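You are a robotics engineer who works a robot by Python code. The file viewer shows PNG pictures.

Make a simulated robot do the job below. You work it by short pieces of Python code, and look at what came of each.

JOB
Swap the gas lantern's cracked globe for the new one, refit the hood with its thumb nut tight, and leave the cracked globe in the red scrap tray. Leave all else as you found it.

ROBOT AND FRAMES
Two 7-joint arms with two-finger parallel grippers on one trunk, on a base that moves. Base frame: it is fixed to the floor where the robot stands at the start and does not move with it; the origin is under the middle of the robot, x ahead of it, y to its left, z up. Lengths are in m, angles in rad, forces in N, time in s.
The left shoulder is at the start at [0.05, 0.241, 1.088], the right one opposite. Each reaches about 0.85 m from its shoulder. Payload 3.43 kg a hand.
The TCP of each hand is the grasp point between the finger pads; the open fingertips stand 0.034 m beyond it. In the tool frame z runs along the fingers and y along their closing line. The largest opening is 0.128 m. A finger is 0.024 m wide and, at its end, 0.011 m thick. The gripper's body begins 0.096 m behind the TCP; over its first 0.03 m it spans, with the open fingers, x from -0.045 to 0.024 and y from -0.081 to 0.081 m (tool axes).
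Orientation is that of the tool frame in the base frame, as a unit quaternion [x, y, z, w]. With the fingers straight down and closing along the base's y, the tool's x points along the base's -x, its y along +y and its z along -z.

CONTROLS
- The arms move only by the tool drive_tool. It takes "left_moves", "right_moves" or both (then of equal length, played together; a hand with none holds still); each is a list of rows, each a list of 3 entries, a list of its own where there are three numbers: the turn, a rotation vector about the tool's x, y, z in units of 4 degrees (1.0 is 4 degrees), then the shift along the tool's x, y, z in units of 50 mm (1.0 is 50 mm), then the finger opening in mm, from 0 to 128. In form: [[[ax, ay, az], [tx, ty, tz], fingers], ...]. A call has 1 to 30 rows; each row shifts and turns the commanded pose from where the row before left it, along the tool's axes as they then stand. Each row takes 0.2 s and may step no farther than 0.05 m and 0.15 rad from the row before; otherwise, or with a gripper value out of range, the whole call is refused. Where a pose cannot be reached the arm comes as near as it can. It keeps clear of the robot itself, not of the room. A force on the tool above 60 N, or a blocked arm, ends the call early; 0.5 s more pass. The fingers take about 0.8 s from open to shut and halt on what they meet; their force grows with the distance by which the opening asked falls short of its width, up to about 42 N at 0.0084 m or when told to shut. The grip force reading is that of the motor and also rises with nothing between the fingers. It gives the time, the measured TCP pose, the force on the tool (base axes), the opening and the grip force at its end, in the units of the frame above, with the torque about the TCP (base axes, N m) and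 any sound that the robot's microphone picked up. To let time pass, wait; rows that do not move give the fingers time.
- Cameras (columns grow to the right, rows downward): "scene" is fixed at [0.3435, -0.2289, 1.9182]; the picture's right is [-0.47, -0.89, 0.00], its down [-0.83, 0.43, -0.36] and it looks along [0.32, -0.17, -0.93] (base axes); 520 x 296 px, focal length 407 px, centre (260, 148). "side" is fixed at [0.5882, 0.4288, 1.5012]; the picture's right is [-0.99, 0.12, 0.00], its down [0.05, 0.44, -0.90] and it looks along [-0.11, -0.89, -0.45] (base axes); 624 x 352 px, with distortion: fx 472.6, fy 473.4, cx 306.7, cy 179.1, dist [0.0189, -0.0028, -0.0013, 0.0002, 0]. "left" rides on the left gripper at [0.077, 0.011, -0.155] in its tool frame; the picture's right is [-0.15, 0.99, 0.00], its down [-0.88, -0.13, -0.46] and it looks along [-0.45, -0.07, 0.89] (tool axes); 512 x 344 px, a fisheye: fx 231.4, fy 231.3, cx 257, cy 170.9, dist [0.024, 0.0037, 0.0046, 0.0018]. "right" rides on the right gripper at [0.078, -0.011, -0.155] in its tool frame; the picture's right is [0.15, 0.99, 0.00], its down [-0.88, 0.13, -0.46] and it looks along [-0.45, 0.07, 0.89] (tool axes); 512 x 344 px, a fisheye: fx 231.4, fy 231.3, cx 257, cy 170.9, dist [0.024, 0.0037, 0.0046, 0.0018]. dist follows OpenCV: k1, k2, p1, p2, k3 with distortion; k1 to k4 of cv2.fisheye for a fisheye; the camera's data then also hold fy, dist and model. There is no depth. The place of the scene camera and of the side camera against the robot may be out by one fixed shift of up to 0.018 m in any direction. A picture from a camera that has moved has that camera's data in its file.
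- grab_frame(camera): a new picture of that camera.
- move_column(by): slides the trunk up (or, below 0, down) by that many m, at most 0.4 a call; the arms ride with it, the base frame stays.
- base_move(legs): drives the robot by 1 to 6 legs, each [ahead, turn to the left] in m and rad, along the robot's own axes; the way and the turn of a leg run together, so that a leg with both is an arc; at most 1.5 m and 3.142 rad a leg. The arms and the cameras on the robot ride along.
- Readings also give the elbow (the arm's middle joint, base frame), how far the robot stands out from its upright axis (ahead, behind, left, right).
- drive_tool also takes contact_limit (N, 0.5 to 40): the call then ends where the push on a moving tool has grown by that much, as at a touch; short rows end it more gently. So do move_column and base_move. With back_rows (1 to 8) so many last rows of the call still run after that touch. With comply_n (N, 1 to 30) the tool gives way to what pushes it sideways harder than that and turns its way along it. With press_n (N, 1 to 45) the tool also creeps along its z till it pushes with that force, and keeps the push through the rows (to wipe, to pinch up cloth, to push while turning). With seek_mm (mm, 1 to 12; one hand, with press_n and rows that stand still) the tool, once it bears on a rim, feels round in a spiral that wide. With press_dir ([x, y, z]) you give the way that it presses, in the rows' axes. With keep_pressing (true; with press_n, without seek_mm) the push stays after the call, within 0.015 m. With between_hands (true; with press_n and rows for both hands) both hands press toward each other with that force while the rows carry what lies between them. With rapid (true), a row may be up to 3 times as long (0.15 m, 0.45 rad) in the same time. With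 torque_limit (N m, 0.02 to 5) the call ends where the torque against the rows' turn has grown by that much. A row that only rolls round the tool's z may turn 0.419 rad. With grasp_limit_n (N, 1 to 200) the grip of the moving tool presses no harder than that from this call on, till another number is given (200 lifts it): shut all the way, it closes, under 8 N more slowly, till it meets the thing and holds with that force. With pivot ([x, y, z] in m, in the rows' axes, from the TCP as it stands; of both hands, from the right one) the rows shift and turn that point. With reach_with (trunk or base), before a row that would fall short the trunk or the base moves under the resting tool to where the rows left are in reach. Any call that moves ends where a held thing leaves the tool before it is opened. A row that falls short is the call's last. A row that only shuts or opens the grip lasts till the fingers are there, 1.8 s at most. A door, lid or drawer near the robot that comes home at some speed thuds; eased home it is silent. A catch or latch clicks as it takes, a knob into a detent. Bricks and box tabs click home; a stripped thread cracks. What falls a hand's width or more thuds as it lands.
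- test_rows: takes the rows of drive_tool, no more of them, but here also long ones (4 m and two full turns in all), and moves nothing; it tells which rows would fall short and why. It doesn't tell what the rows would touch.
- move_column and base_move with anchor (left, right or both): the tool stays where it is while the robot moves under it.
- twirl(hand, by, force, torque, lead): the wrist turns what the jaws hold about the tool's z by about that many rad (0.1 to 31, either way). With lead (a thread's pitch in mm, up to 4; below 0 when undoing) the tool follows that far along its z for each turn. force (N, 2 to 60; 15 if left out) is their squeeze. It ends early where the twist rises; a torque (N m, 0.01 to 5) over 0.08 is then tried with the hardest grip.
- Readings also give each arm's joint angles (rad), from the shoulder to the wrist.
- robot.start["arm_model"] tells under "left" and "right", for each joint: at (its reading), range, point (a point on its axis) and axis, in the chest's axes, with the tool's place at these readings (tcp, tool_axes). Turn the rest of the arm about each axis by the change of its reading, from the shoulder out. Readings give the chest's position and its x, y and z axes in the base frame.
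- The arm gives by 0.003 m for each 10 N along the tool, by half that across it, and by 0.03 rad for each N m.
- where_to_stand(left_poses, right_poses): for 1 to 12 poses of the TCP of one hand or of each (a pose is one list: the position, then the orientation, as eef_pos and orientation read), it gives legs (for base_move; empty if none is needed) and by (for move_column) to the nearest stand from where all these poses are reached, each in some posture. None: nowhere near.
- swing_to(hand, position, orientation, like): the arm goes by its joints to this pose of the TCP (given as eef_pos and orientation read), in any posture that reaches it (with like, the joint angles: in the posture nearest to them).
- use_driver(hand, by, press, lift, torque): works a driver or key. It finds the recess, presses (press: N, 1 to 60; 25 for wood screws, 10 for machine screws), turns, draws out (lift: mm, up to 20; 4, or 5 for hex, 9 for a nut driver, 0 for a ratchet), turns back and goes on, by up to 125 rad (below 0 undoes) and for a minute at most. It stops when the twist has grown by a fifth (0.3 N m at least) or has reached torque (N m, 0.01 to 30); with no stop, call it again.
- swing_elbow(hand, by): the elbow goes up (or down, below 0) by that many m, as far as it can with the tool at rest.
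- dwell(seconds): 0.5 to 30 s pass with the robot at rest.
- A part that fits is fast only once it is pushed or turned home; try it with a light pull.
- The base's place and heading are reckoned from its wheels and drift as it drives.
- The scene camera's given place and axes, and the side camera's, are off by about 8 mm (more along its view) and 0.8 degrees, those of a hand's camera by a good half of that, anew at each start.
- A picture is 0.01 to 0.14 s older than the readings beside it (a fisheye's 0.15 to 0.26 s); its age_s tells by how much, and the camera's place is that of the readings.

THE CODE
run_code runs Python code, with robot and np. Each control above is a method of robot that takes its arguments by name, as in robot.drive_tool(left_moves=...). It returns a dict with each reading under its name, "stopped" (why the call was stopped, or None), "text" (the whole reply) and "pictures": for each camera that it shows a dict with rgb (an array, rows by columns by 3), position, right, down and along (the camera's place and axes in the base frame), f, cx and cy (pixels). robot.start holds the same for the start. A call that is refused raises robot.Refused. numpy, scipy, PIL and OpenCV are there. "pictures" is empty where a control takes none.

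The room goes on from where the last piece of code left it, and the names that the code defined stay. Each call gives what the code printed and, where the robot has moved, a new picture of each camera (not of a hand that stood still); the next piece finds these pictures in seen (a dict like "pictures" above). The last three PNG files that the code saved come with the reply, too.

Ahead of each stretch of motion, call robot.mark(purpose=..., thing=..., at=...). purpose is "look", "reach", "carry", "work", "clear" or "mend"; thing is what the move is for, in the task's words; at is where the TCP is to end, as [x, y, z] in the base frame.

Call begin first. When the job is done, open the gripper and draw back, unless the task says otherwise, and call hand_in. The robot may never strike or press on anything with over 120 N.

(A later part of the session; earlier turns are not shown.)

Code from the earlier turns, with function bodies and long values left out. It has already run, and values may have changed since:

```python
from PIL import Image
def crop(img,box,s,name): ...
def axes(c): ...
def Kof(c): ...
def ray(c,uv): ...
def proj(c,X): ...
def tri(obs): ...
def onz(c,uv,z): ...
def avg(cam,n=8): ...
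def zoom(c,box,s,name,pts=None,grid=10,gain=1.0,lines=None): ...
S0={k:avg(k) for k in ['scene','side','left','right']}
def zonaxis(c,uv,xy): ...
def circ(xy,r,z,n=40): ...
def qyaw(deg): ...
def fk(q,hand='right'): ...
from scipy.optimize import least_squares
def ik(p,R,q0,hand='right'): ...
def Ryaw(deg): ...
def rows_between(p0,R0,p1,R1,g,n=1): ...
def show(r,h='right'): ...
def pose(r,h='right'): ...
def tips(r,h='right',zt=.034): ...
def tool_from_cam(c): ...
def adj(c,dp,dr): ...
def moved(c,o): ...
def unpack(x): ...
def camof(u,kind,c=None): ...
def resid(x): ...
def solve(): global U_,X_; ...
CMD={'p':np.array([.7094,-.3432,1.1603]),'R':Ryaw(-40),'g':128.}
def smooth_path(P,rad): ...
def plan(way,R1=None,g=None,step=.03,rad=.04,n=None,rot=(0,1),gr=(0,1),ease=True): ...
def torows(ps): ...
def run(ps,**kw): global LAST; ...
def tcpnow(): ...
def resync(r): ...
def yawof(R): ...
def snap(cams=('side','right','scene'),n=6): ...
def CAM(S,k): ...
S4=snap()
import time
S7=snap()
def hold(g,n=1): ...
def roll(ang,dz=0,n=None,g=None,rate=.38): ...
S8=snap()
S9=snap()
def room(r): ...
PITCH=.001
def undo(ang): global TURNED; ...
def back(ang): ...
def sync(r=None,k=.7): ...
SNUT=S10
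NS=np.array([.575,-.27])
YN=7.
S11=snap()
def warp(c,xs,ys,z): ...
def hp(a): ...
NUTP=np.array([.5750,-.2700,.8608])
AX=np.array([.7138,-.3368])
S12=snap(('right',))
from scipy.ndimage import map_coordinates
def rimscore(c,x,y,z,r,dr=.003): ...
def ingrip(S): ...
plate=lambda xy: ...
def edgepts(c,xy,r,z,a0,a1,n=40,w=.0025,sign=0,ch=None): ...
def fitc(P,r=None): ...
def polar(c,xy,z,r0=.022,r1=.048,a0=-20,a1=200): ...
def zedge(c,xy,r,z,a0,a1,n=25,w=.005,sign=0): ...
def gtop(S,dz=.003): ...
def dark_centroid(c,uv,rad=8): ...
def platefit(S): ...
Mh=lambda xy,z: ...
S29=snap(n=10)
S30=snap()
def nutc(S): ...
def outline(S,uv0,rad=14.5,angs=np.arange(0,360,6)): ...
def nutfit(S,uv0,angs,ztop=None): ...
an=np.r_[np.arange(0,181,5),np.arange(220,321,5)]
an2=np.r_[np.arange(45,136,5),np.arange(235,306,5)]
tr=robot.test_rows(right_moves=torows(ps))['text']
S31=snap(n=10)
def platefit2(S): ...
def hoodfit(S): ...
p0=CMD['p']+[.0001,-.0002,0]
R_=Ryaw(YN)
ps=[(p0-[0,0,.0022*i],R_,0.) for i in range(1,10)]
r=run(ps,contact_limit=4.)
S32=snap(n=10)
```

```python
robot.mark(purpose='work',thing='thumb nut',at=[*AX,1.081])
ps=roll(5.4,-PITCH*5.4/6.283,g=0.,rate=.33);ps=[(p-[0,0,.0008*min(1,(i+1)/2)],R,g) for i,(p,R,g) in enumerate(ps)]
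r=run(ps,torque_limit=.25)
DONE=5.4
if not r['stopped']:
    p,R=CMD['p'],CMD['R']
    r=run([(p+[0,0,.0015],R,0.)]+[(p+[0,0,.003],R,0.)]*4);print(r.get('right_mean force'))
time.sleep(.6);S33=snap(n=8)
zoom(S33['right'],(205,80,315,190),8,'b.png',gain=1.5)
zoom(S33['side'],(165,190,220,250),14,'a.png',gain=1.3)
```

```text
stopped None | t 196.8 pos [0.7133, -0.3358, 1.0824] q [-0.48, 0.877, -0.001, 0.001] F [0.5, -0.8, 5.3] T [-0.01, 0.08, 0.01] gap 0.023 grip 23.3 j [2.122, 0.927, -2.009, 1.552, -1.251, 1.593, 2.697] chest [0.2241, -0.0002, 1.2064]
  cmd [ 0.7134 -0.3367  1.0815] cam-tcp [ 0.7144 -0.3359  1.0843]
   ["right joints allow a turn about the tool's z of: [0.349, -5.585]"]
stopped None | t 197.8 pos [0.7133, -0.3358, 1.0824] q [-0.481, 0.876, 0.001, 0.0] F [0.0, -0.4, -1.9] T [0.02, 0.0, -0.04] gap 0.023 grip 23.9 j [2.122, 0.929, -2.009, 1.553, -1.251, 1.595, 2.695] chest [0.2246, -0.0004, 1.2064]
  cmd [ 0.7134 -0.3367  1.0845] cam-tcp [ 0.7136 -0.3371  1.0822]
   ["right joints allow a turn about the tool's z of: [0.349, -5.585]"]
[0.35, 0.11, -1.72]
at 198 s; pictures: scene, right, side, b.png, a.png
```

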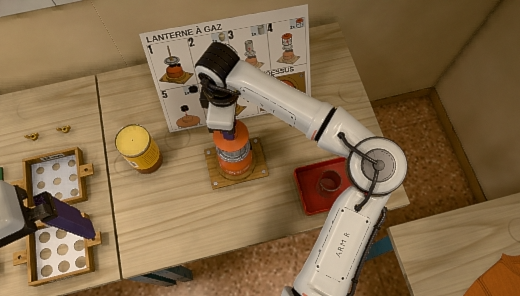

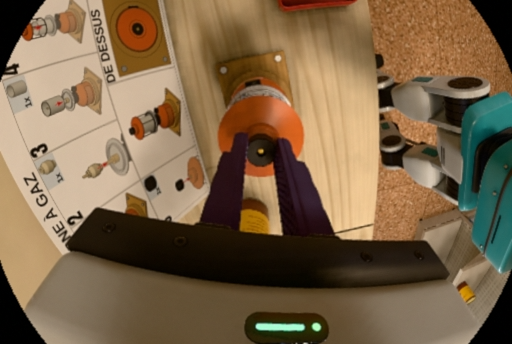

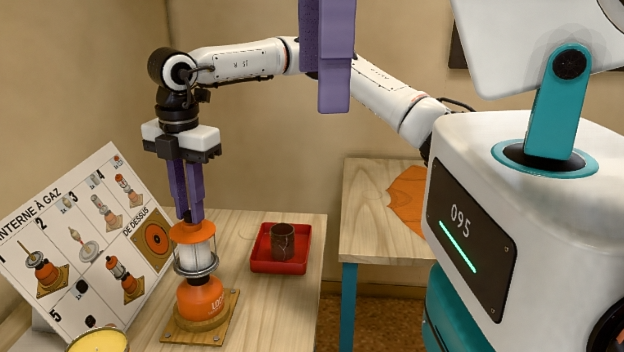

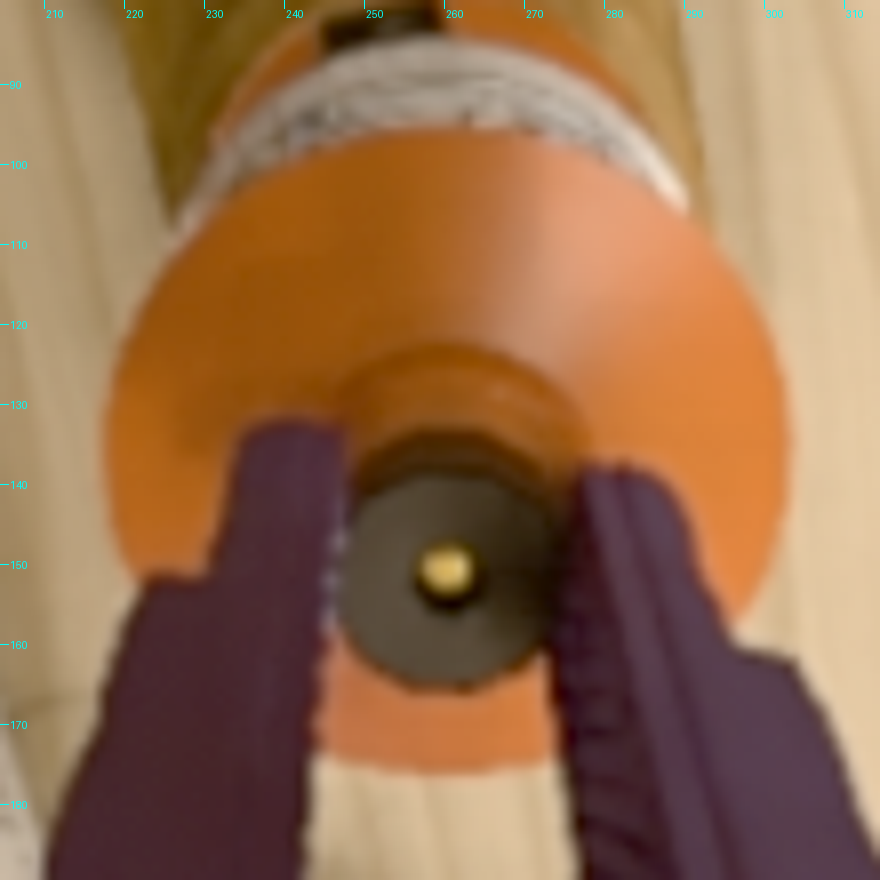

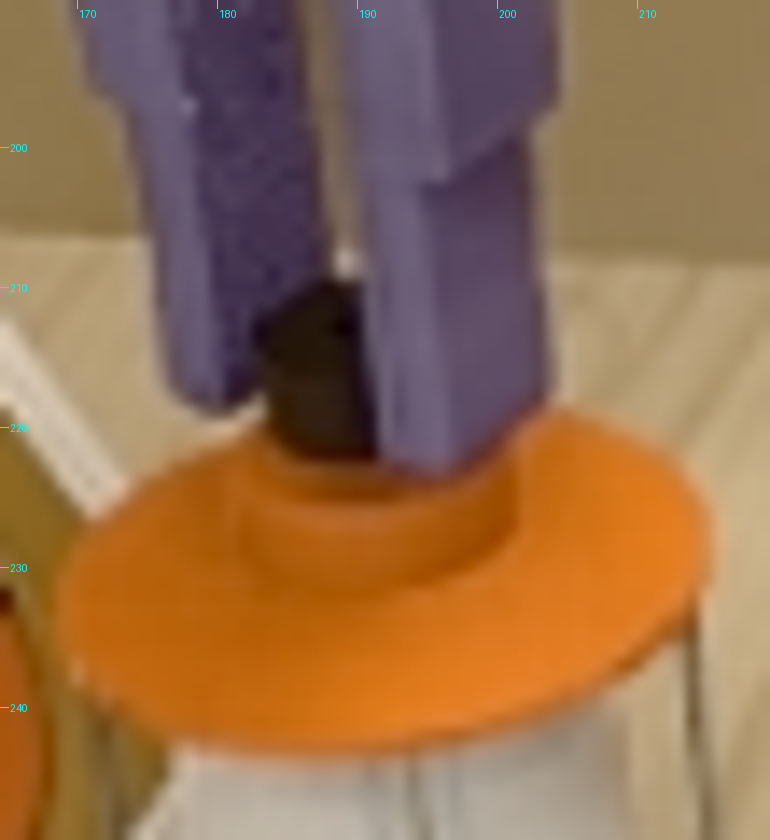

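```python
def back2(ang,dz=0): return run(hold(33)+roll(-ang,dz,g=33.))
def doup(ang,lim=.13,rate=.38):
    return run(hold(0,1)+roll(ang,-PITCH*ang/6.283,g=0.,rate=rate),torque_limit=lim,grasp_limit_n=200)
for i in range(3):
    back2(5.4,-.0005 if i==0 else 0)
    r=doup(5.4);print('   hood gap check: tcp z',r['right_eef_pos'][2])
    if r['stopped']: break
    DONE+=5.4
time.sleep(.6);S34=snap(n=8);print(DONE/6.283)
for im in (S4,S9,S33,S34): print(im['side']['rgb'][207:229,187:190,0].mean(1).round(0))
zoom(S34['right'],(205,80,315,190),8,'b.png',gain=1.5)
zoom(S34['side'],(160,195,230,290),10,'a.png',gain=1.3)
```

```text
stopped None | t 202.1 pos [0.7136, -0.3353, 1.0822] q [-0.063, 0.998, 0.0, -0.002] F [0.3, 0.4, 0.1] T [0.02, 0.0, -0.01] gap 0.0336 grip 0.1 j [1.908, 0.963, -1.693, 1.552, -1.381, 1.73, -2.676] chest [0.2245, -0.0003, 1.2063]
  cmd [ 0.7134 -0.3367  1.084 ] cam-tcp [ 0.7152 -0.3376  1.0846]
   ["right joints allow a turn about the tool's z of: [5.76, -0.349]"]
stopped None | t 206.4 pos [0.7135, -0.3374, 1.0833] q [-0.479, 0.878, -0.002, 0.001] F [-1.1, -3.1, 2.7] T [-0.02, -0.05, -0.04] gap 0.0229 grip 42.1 j [2.135, 0.923, -2.021, 1.553, -1.246, 1.593, 2.698] chest [0.2222, -0.0009, 1.205]
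  cmd [ 0.7134 -0.3367  1.0831] cam-tcp [ 0.7132 -0.3373  1.0836]
   ["right joints allow a turn about the tool's z of: [0.349, -5.585]"]
   hood gap check: tcp z 1.0833
stopped None | t 210.8 pos [0.7147, -0.3375, 1.0822] q [-0.062, 0.998, 0.001, 0.0] F [-0.5, -0.2, 0.0] T [0.03, 0.02, 0.01] gap 0.0328 grip 0.1 j [1.906, 0.965, -1.696, 1.552, -1.382, 1.723, -2.676] chest [0.223, -0.0003, 1.2078]
  cmd [ 0.7134 -0.3367  1.0831] cam-tcp [ 0.7132 -0.3371  1.0821]
   ["right joints allow a turn about the tool's z of: [5.76, -0.349]"]
stopped None | t 215.0 pos [0.7137, -0.3363, 1.0822] q [-0.481, 0.877, 0.001, 0.001] F [0.5, -0.6, 1.2] T [-0.03, -0.06, 0.01] gap 0.023 grip 42.3 j [2.124, 0.929, -2.016, 1.552, -1.248, 1.588, 2.693] chest [0.223, -0.0004, 1.2074]
  cmd [ 0.7134 -0.3367  1.0823] cam-tcp [ 0.7141 -0.3367  1.0835]
   ["right joints allow a turn about the tool's z of: [0.349, -5.585]"]
   hood gap check: tcp z 1.0822
stopped None | t 219.0 pos [0.7132, -0.3364, 1.0804] q [-0.063, 0.998, 0.001, 0.001] F [0.6, -0.1, -0.9] T [0.01, 0.01, 0.01] gap 0.0328 grip 0.0 j [1.901, 0.967, -1.684, 1.555, -1.386, 1.731, -2.674] chest [0.2237, 0.0005, 1.2055]
  cmd [ 0.7134 -0.3367  1.0823] cam-tcp [ 0.7132 -0.3379  1.0806]
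   ["right joints allow a turn about the tool's z of: [5.76, -0.349]"]
stopped None | t 223.3 pos [0.713, -0.3364, 1.0793] q [-0.48, 0.877, 0.0, 0.001] F [0.0, -0.7, 0.3] T [-0.01, 0.01, 0.01] gap 0.0231 grip 41.8 j [2.114, 0.932, -2.002, 1.557, -1.258, 1.593, 2.698] chest [0.2238, 0.0003, 1.2068]
  cmd [ 0.7134 -0.3367  1.0814] cam-tcp [ 0.7134 -0.3362  1.0801]
   ["right joints allow a turn about the tool's z of: [0.349, -5.585]"]
   hood gap check: tcp z 1.0793
3.4378481617061913
[118. 156. 150. 153. 107.  32.  20.  20.  37.  27.  25.  28.  30.  30.  31.  28.  28.  68. 146. 174. 176. 169.]
[118. 154. 151. 155.  70.  20.  16.  14.  22.  20.  21.  26.  26.  27.  27.  27.  32.  86. 144. 174. 177. 170.]
[ 73.  85.  68.  24.  18.  18.  14.  19.  20.  22.  27.  28.  29.  30.  32.  40.  91. 107. 115. 154. 168. 164.]
[ 73.  81.  77.  78.  27.  17.  17.  13.  20.  17.  19.  26.  28.  28.  28.  28.  31.  83. 139. 162. 167. 163.]
at 223 s; pictures: scene, side, b.png, a.png
```

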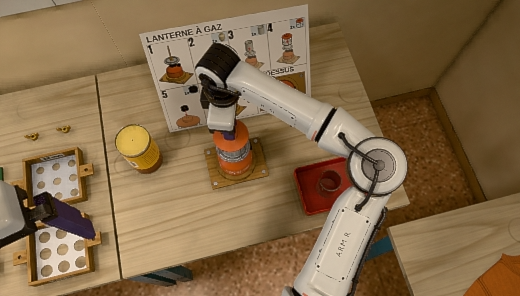

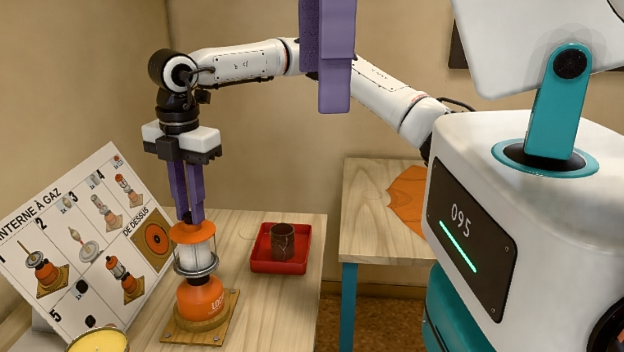

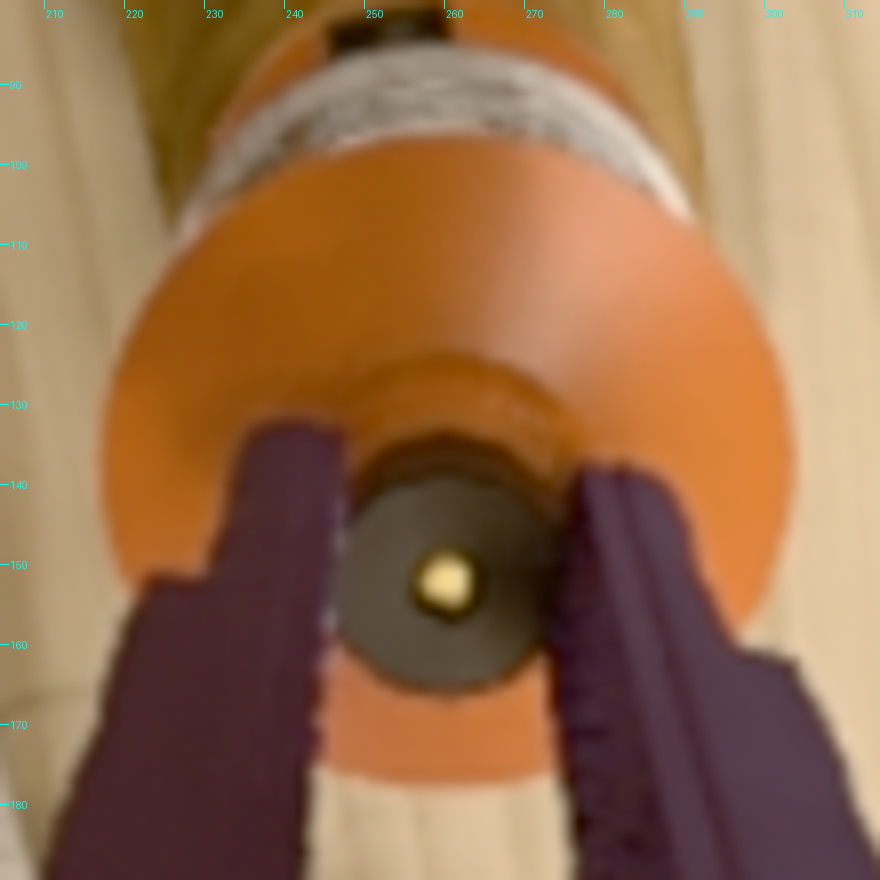

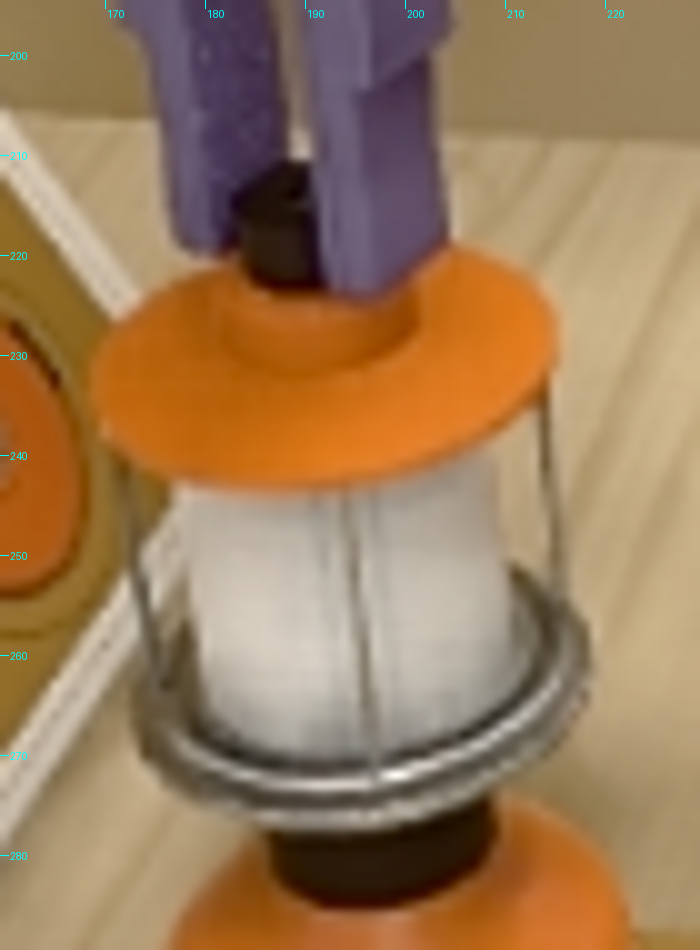

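```python
back2(5.4,.0008)
r=doup(5.0,lim=.14,rate=.19)
print(room(r),'turned in this stroke',r['right_joint angles'][6]+2.675)
time.sleep(.6);S35=snap(n=8)
for im in (S4,S9,S34,S35): print(im['side']['rgb'][207:229,187:190,0].mean(1).round(0))
zoom(S35['side'],(160,195,230,290),10,'a.png',gain=1.3)
```

```text
stopped None | t 227.6 pos [0.7143, -0.3356, 1.0798] q [-0.063, 0.998, 0.002, -0.001] F [-0.1, -0.2, 0.3] T [0.01, 0.0, 0.0] gap 0.033 grip 0.1 j [1.899, 0.965, -1.689, 1.55, -1.382, 1.724, -2.679] chest [0.2239, 0.0003, 1.2068]
  cmd [ 0.7134 -0.3367  1.0822] cam-tcp [ 0.715  -0.337   1.0824]
   ["right joints allow a turn about the tool's z of: [5.76, -0.349]"]
stopped stopped in row 16 (right hand): the torque grew by the amount asked; the commanded pose is now the measured one | t 232.1 pos [0.7139, -0.3356, 1.0793] q [0.946, 0.325, 0.0, 0.001] F [1.2, 0.0, 1.3] T [-0.07, 0.0, -0.08] gap 0.023 grip 42.2 j [1.979, 0.958, -1.805, 1.555, -1.342, 1.679, -0.08] chest [0.2238, 0.0004, 1.2066]
  cmd [ 0.7138 -0.3362  1.08  ] cam-tcp [ 0.7136 -0.3368  1.0807]
   ["right joints allow a turn about the tool's z of: [3.142, -2.793]", 'stopped in row 16 (right hand): the torque grew by the amount asked; the commanded pose is now the measured one']
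(3.142, -2.793) turned in this stroke 2.5949999999999998
[118. 156. 150. 153. 107.  32.  20.  20.  37.  27.  25.  28.  30.  30.  31.  28.  28.  68. 146. 174. 176. 169.]
[118. 154. 151. 155.  70.  20.  16.  14.  22.  20.  21.  26.  26.  27.  27.  27.  32.  86. 144. 174. 177. 170.]
[ 73.  81.  77.  78.  27.  17.  17.  13.  20.  17.  19.  26.  28.  28.  28.  28.  31.  83. 139. 162. 167. 163.]
[ 80.  80.  77.  75.  71.  64.  63.  62.  61.  57.  54.  49.  42.  43.  42.  40.  41.  64. 125. 155. 162. 160.]
at 232 s; pictures: scene, right, side, a.png
```

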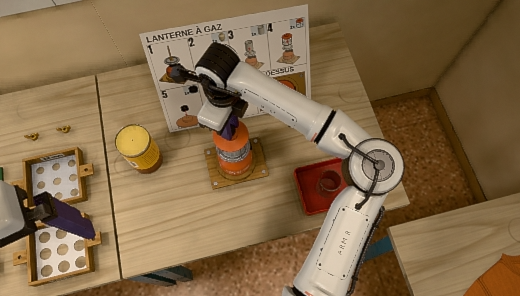

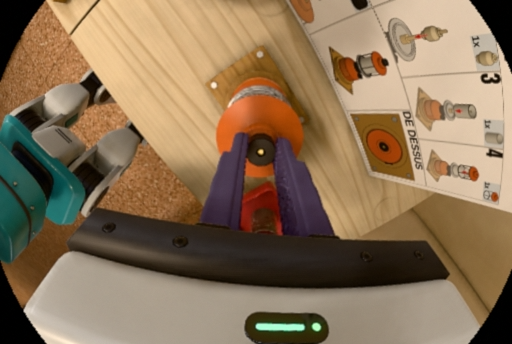

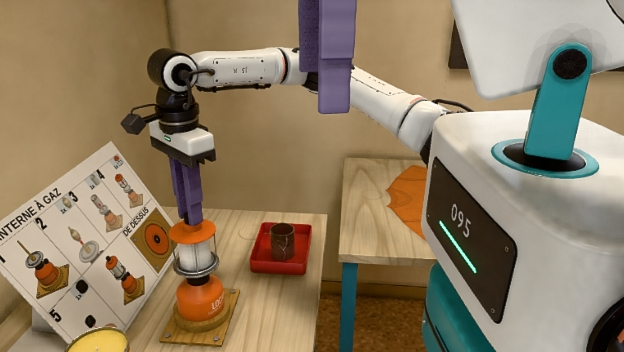

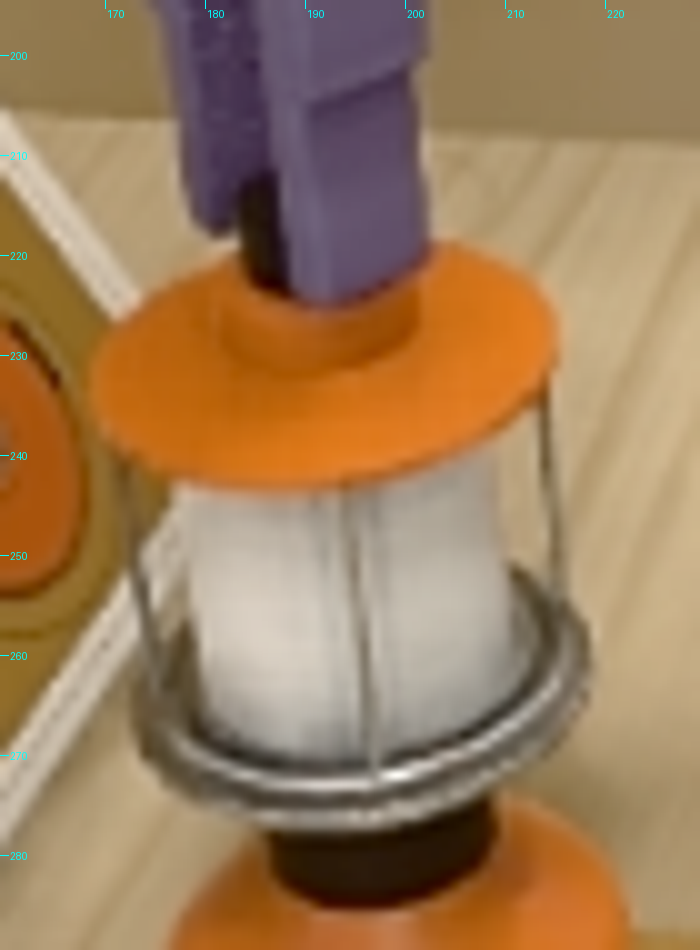

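```python
def tz(n=1):
    return LAST['right_wrist_torque'][2]
tot=0
for i in range(4):
    ps=roll(.2,0,n=3,g=0.);r=run(ps,torque_limit=.35);tot+=.2
    print('>>',round(tot,2),'j7',r['right_joint angles'][6],'Tz',tz())
    if r['stopped'] or abs(tz())>.25: break
time.sleep(.4);S36=snap(n=8)
zoom(S36['side'],(160,195,230,290),10,'a.png',gain=1.3)
zoom(S35['right'],(225,110,295,180),12,'b.png',gain=1.5)
zoom(S36['right'],(225,110,295,180),12,'c.png',gain=1.5)
```

```text
stopped None | t 233.0 pos [0.7139, -0.3356, 1.0793] q [0.972, 0.233, 0.001, 0.0] F [0.5, -0.3, -0.1] T [0.01, 0.0, 0.18] gap 0.0229 grip 41.9 j [1.981, 0.956, -1.806, 1.555, -1.34, 1.677, 0.112] chest [0.2238, 0.0004, 1.2066]
  cmd [ 0.7138 -0.3362  1.08  ] cam-tcp [ 0.7125 -0.3374  1.0809]
   ["right joints allow a turn about the tool's z of: [2.967, -3.142]"]
>> 0.2 j7 0.112 Tz 0.18
stopped None | t 233.9 pos [0.7139, -0.3356, 1.0793] q [0.991, 0.136, 0.0, 0.001] F [0.1, 0.1, -0.1] T [0.02, 0.01, 0.21] gap 0.0229 grip 42.0 j [1.983, 0.956, -1.81, 1.555, -1.339, 1.677, 0.309] chest [0.2238, 0.0004, 1.2066]
  cmd [ 0.7138 -0.3362  1.08  ] cam-tcp [ 0.7143 -0.3376  1.081 ]
   ["right joints allow a turn about the tool's z of: [2.618, -3.316]"]
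>> 0.4 j7 0.309 Tz 0.21
stopped None | t 234.8 pos [0.7139, -0.3356, 1.0793] q [0.999, 0.037, -0.001, 0.001] F [0.5, -0.1, -0.6] T [0.03, 0.01, 0.24] gap 0.0229 grip 41.8 j [1.984, 0.956, -1.812, 1.553, -1.339, 1.676, 0.51] chest [0.2238, 0.0003, 1.2066]
  cmd [ 0.7138 -0.3362  1.08  ] cam-tcp [ 0.7137 -0.3374  1.0812]
   ["right joints allow a turn about the tool's z of: [2.443, -3.491]"]
>> 0.6 j7 0.51 Tz 0.24
stopped None | t 235.7 pos [0.7139, -0.3356, 1.0793] q [0.998, -0.063, 0.0, 0.001] F [0.5, 0.1, -0.6] T [-0.04, 0.02, 0.28] gap 0.0229 grip 42.2 j [2.007, 0.953, -1.847, 1.553, -1.325, 1.662, 0.707] chest [0.2238, 0.0003, 1.2071]
  cmd [ 0.7138 -0.3362  1.08  ] cam-tcp [ 0.7137 -0.3377  1.0805]
   ["right joints allow a turn about the tool's z of: [2.269, -3.665]"]
>> 0.8 j7 0.707 Tz 0.28
at 236 s; pictures: scene, right, side, a.png, b.png, c.png
```

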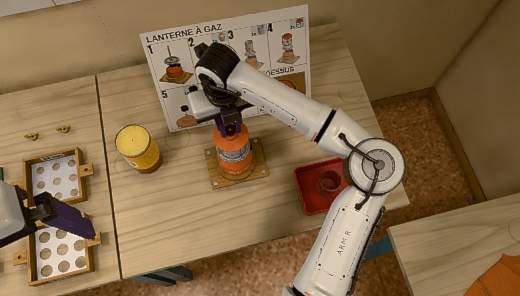

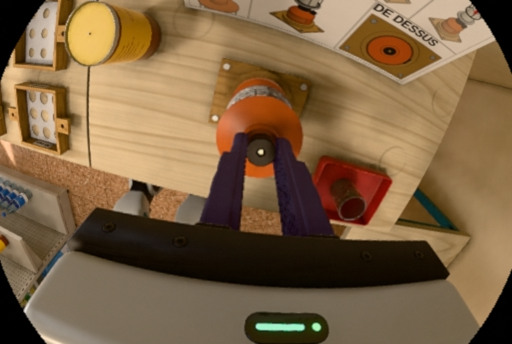

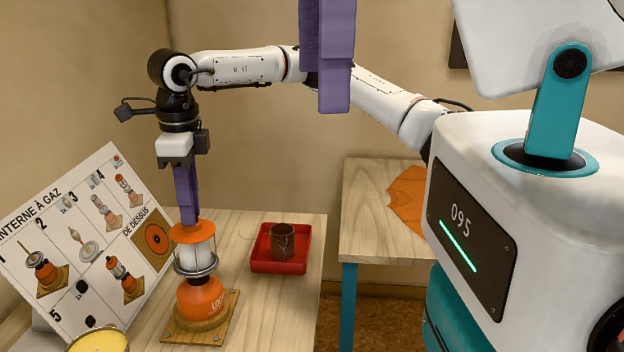

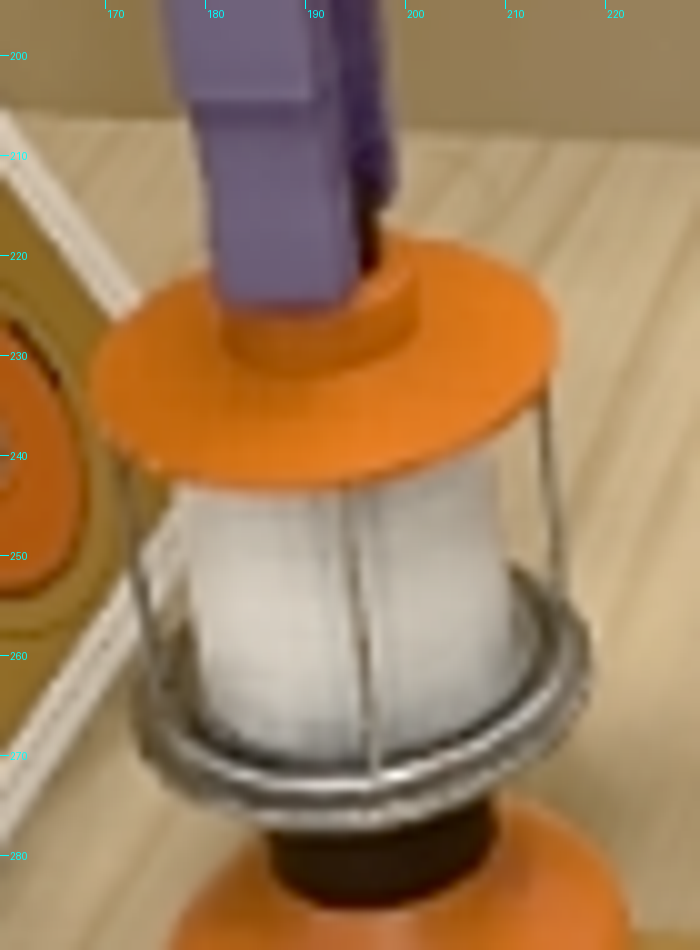

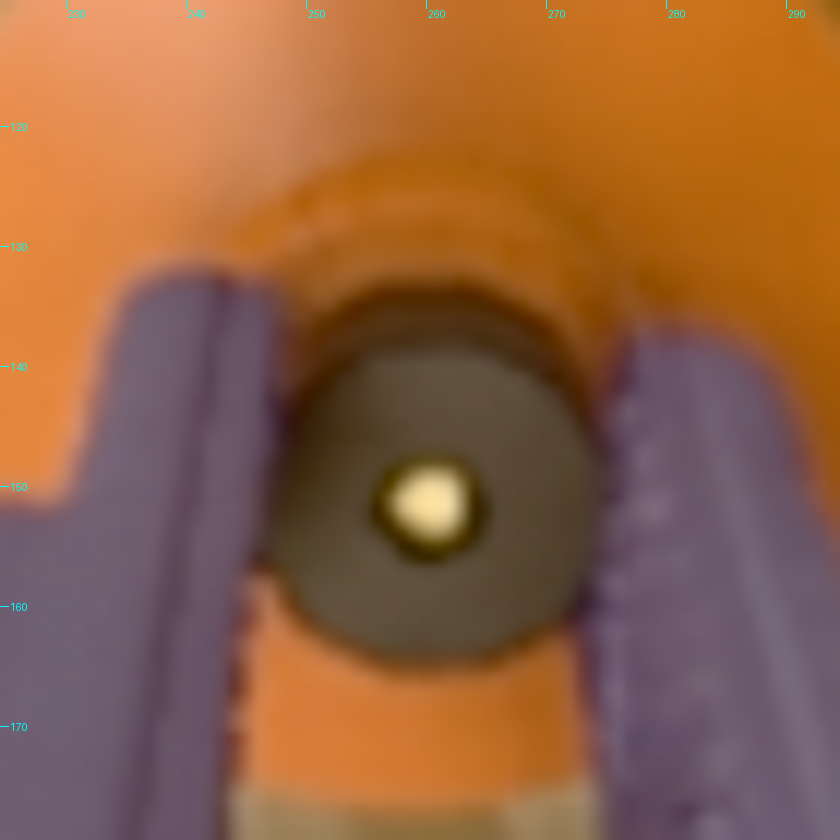

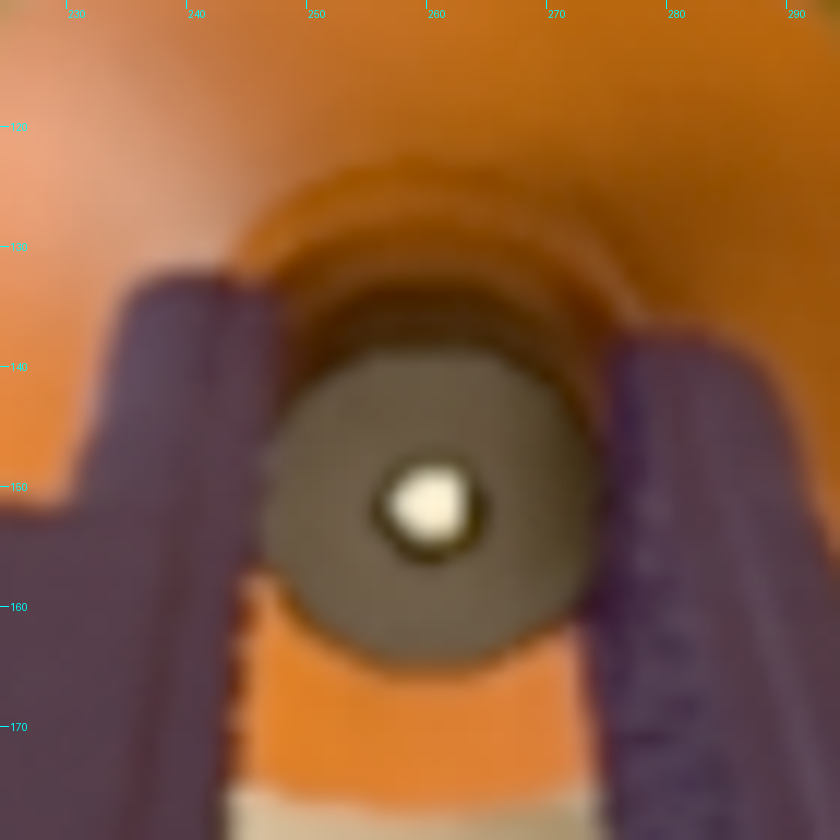

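```python
for i in range(3):
    ps=roll(.3,0,n=3,g=0.);r=run(ps);tot+=.3
    print('>>',round(tot,2),'j7',r['right_joint angles'][6],'Tz',tz())
    if r['stopped'] or abs(tz())>.41 or abs(tz())<.22: break
time.sleep(.4);S37=snap(n=8)
zoom(S37['side'],(160,195,230,290),10,'a.png',gain=1.3)
zoom(S37['right'],(225,110,295,180),12,'c.png',gain=1.5)
```

```text
stopped None | t 236.6 pos [0.7126, -0.3365, 1.0809] q [0.978, -0.211, 0.0, 0.001] F [0.6, 0.0, 0.6] T [-0.17, 0.19, 0.37] gap 0.0229 grip 41.7 j [2.011, 0.953, -1.852, 1.555, -1.323, 1.658, 1.002] chest [0.2238, 0.0003, 1.2071]
  cmd [ 0.7138 -0.3362  1.08  ] cam-tcp [ 0.7138 -0.3357  1.0811]
   ["right joints allow a turn about the tool's z of: [1.92, -4.014]"]
>> 1.1 j7 1.002 Tz 0.37
stopped None | t 237.4 pos [0.7127, -0.3365, 1.0809] q [0.936, -0.352, 0.0, 0.001] F [0.0, -0.4, 0.3] T [0.11, -0.17, 0.41] gap 0.0229 grip 41.9 j [2.014, 0.949, -1.857, 1.552, -1.319, 1.658, 1.299] chest [0.2238, 0.0003, 1.2071]
  cmd [ 0.7138 -0.3362  1.08  ] cam-tcp [ 0.7132 -0.3374  1.0809]
   ["right joints allow a turn about the tool's z of: [1.745, -4.189]"]
>> 1.4 j7 1.299 Tz 0.41
stopped None | t 238.2 pos [0.7126, -0.3365, 1.0809] q [0.873, -0.488, -0.001, 0.001] F [0.7, -0.5, 0.2] T [0.0, 0.09, 0.48] gap 0.0229 grip 42.1 j [2.037, 0.948, -1.892, 1.553, -1.304, 1.641, 1.592] chest [0.2245, 0.0005, 1.2087]
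  cmd [ 0.7138 -0.3362  1.08  ] cam-tcp [ 0.7134 -0.3381  1.0808]
   ["right joints allow a turn about the tool's z of: [1.396, -4.538]"]
>> 1.7 j7 1.592 Tz 0.48
at 238 s; pictures: scene, right, side, a.png, c.png
```

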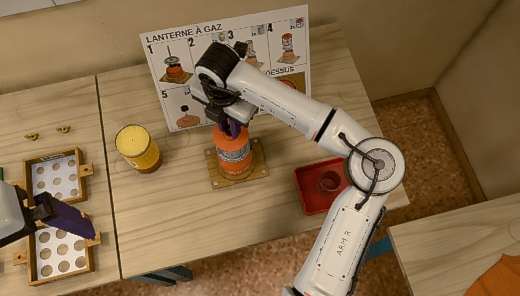

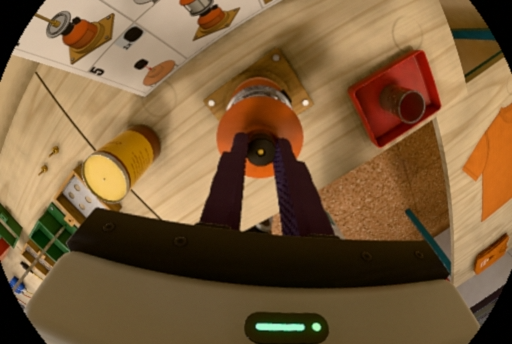

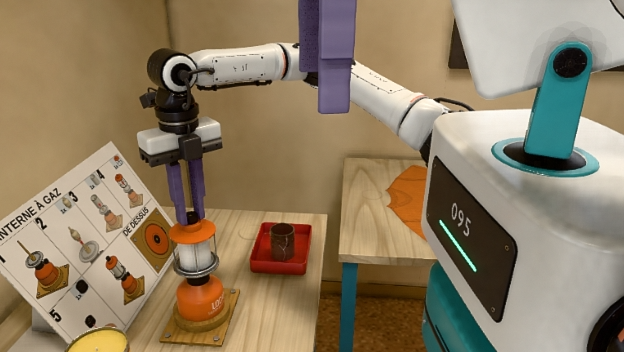

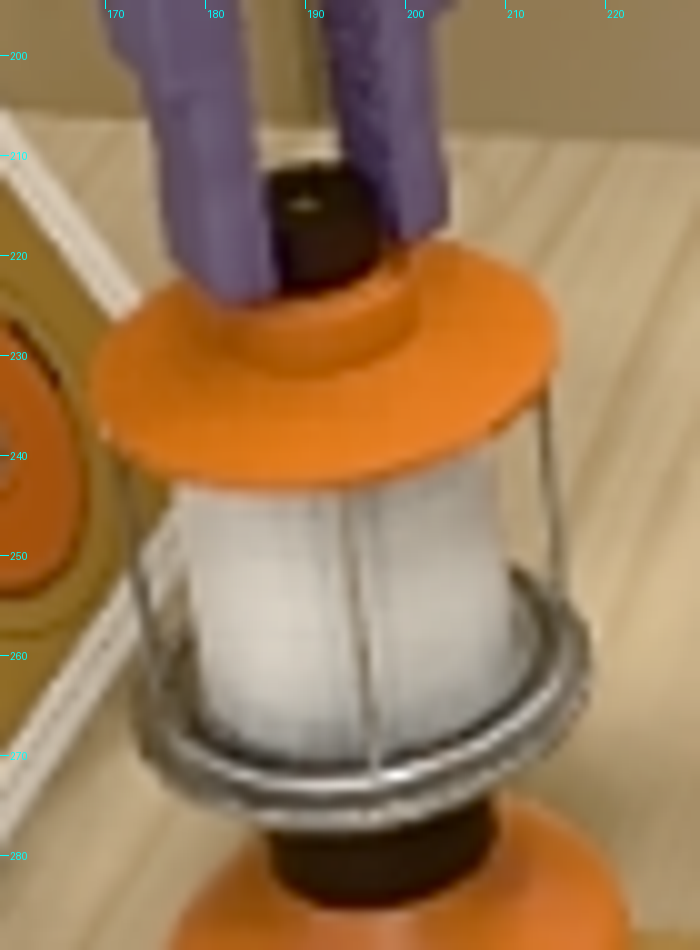

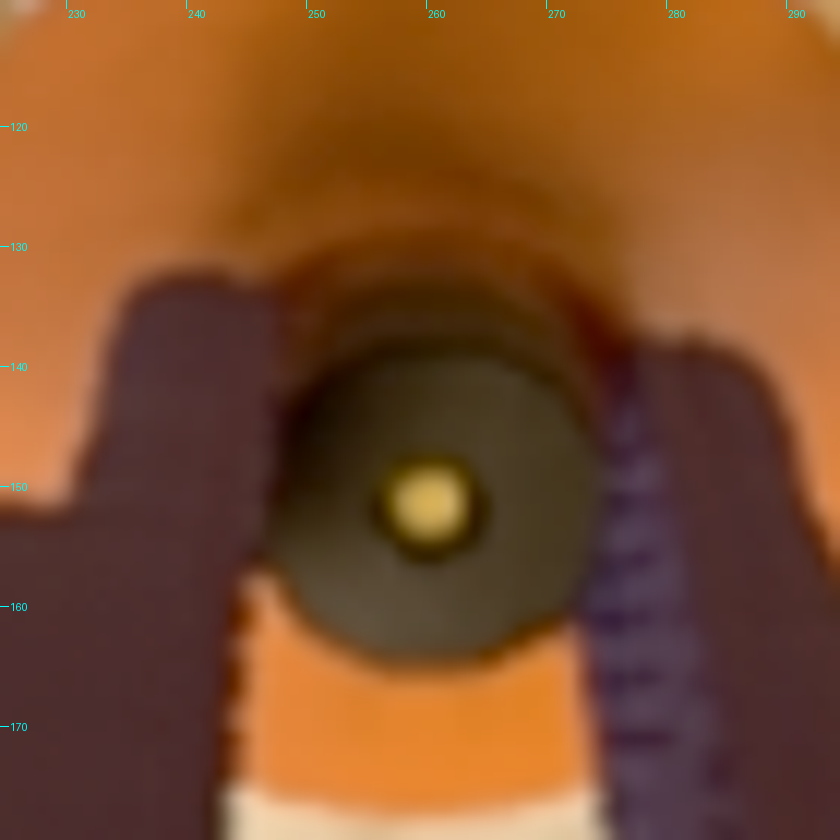

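```python
robot.mark(purpose='clear',thing='thumb nut',at=[.58,-.40,1.16])
ps=hold(45);CMD['g']=45.
ps+=plan([[*CMD['p'][:2],1.155],[.58,-.40,1.16]],None,100,step=.03,rad=.045,gr=(.2,1))
tr=robot.test_rows(right_moves=torows(ps))['text'];print(tr)
assert 'every row' in tr
r=run(ps)
time.sleep(.6);S38=snap(n=10)
for im in (S0,S38): print(im['side']['rgb'][207:247,188:193,0].mean(1).round(0))
zoom(S38['side'],(140,195,330,352),6,'a.png',gain=1.2,grid=0)
d=np.clip(128+2*(S38['scene']['rgb'].astype(float)-S0['scene']['rgb']),0,255).astype(np.uint8)
Image.fromarray(d).resize((1040,592)).save('b.png')
a=np.hstack([S0['side']['rgb'][200:290,160:230],S38['side']['rgb'][200:290,160:230]])
zoom({'rgb':a},(0,0,140,90),9,'c.png',gain=1.3,grid=0)
```

```text
every row is in reach
stopped None | t 241.8 pos [0.5813, -0.3995, 1.16] q [0.87, -0.493, 0.001, 0.001] F [-0.5, -0.6, -0.6] T [0.01, 0.0, -0.02] gap 0.1032 grip 0.0 j [2.325, 1.326, -1.799, 1.876, -1.236, 1.991, 1.632] chest [0.2234, -0.0004, 1.2067]
  cmd [ 0.58 -0.4   1.16] cam-tcp [ 0.5803 -0.4001  1.1607]
   ["right joints allow a turn about the tool's z of: [1.396, -4.538]"]
[109. 160. 164. 171.  82.  37.  31.  30.  60.  41.  39.  34.  34.  34.  34.  32.  33.  75. 172. 189. 177. 170. 167. 163. 160. 177. 199. 204. 209. 211. 218. 220. 222. 225. 224. 214. 178. 100.  56.
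  52.]
[109. 161. 165. 173.  90.  33.  27.  29.  58.  35.  32.  32.  32.  33.  32.  31.  30.  68. 156. 183. 178. 170. 168. 162. 160. 162. 182. 188. 194. 198. 204. 208. 212. 216. 216. 209. 181. 165. 154.
 147.]
at 242 s; pictures: scene, right, side, a.png, b.png, c.png
```

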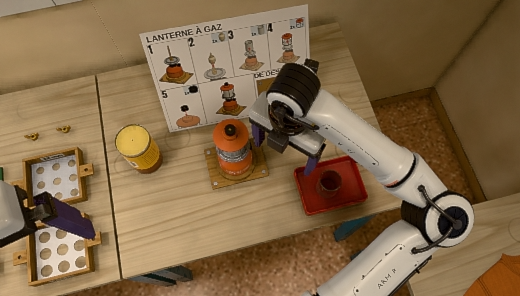

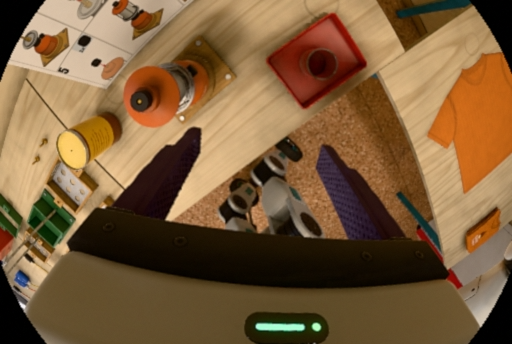

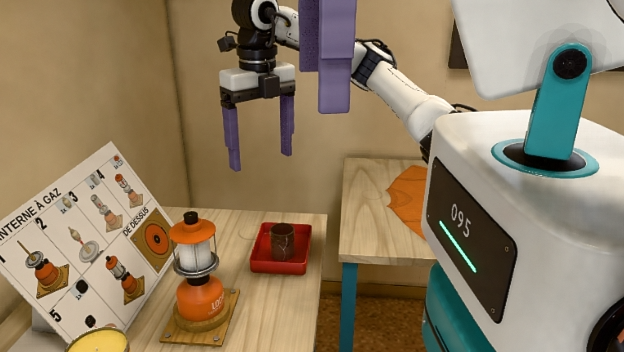

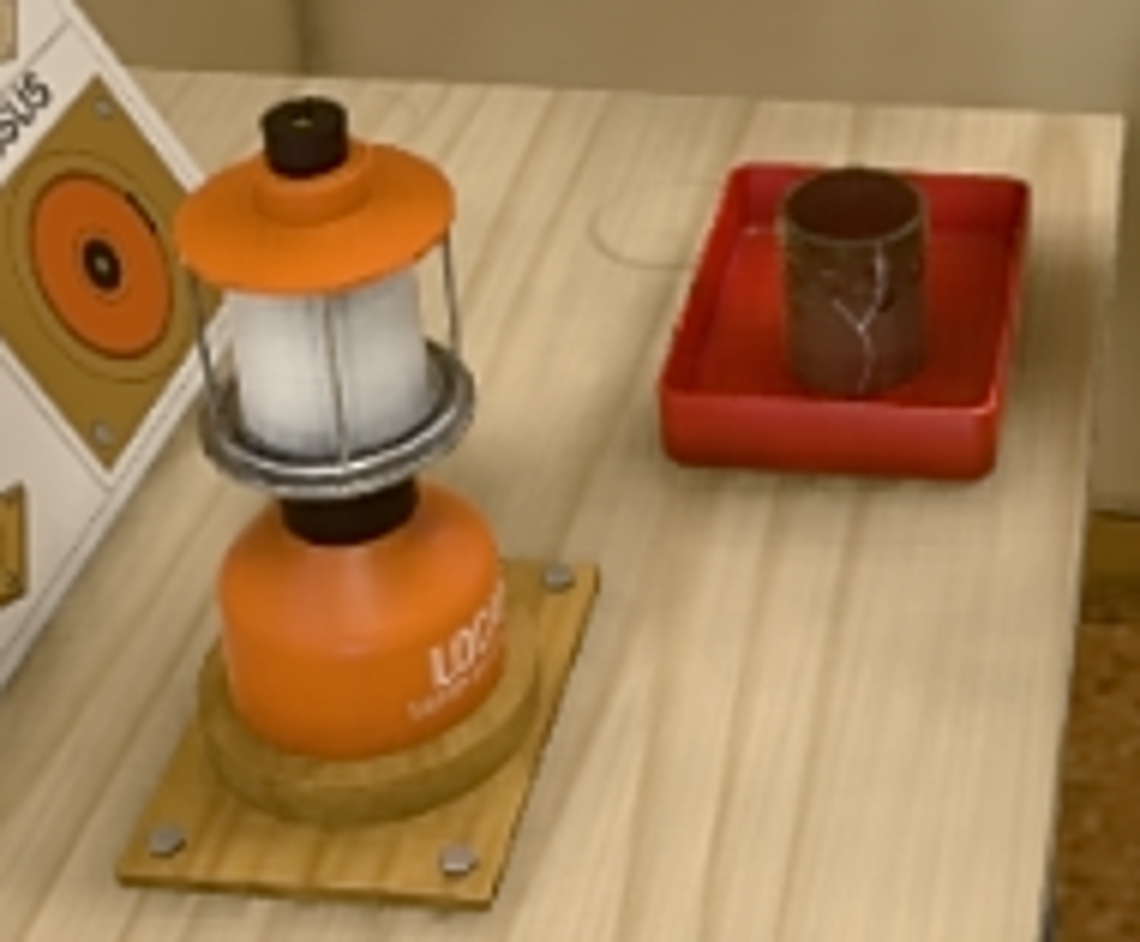

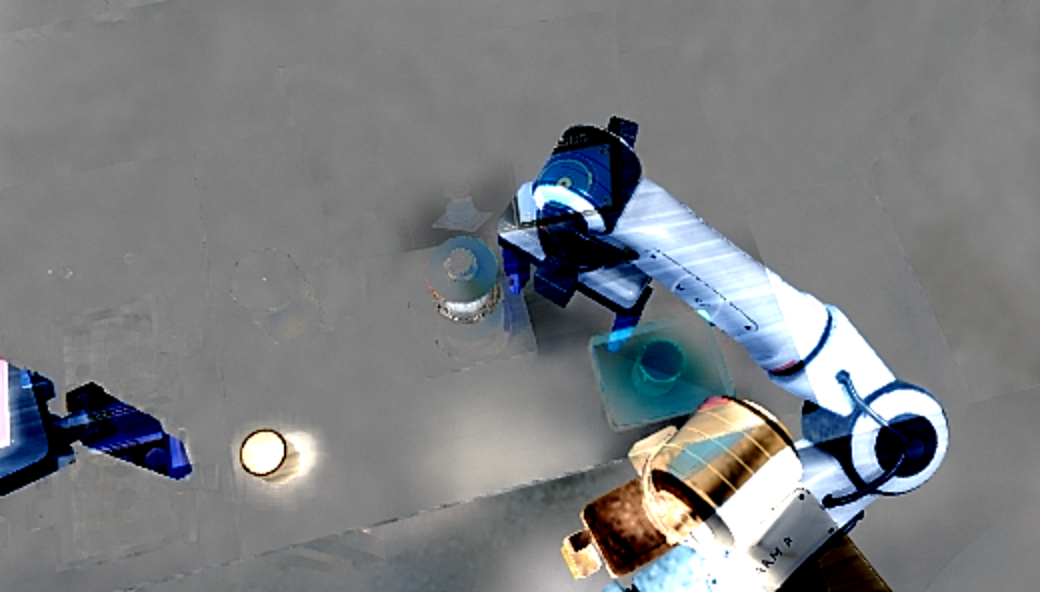

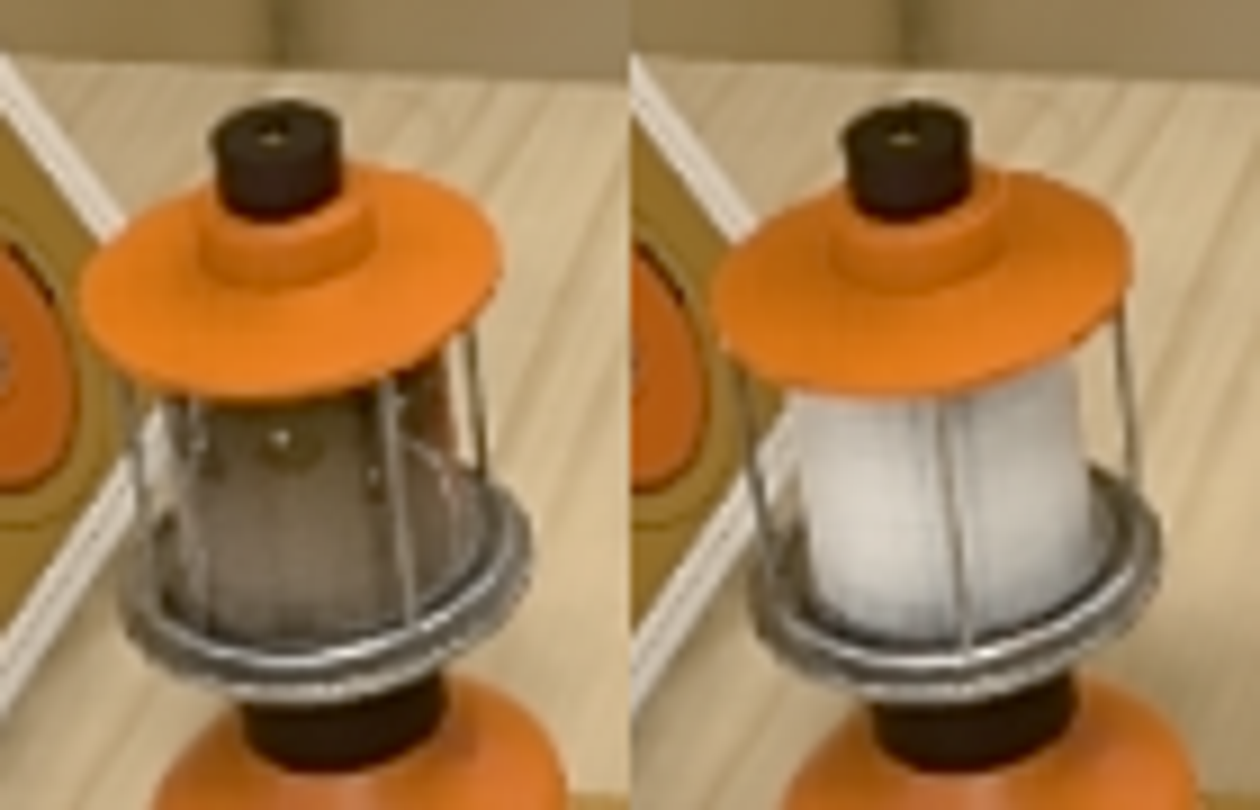

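Request:
hand_in()

```text
Handed in.
```

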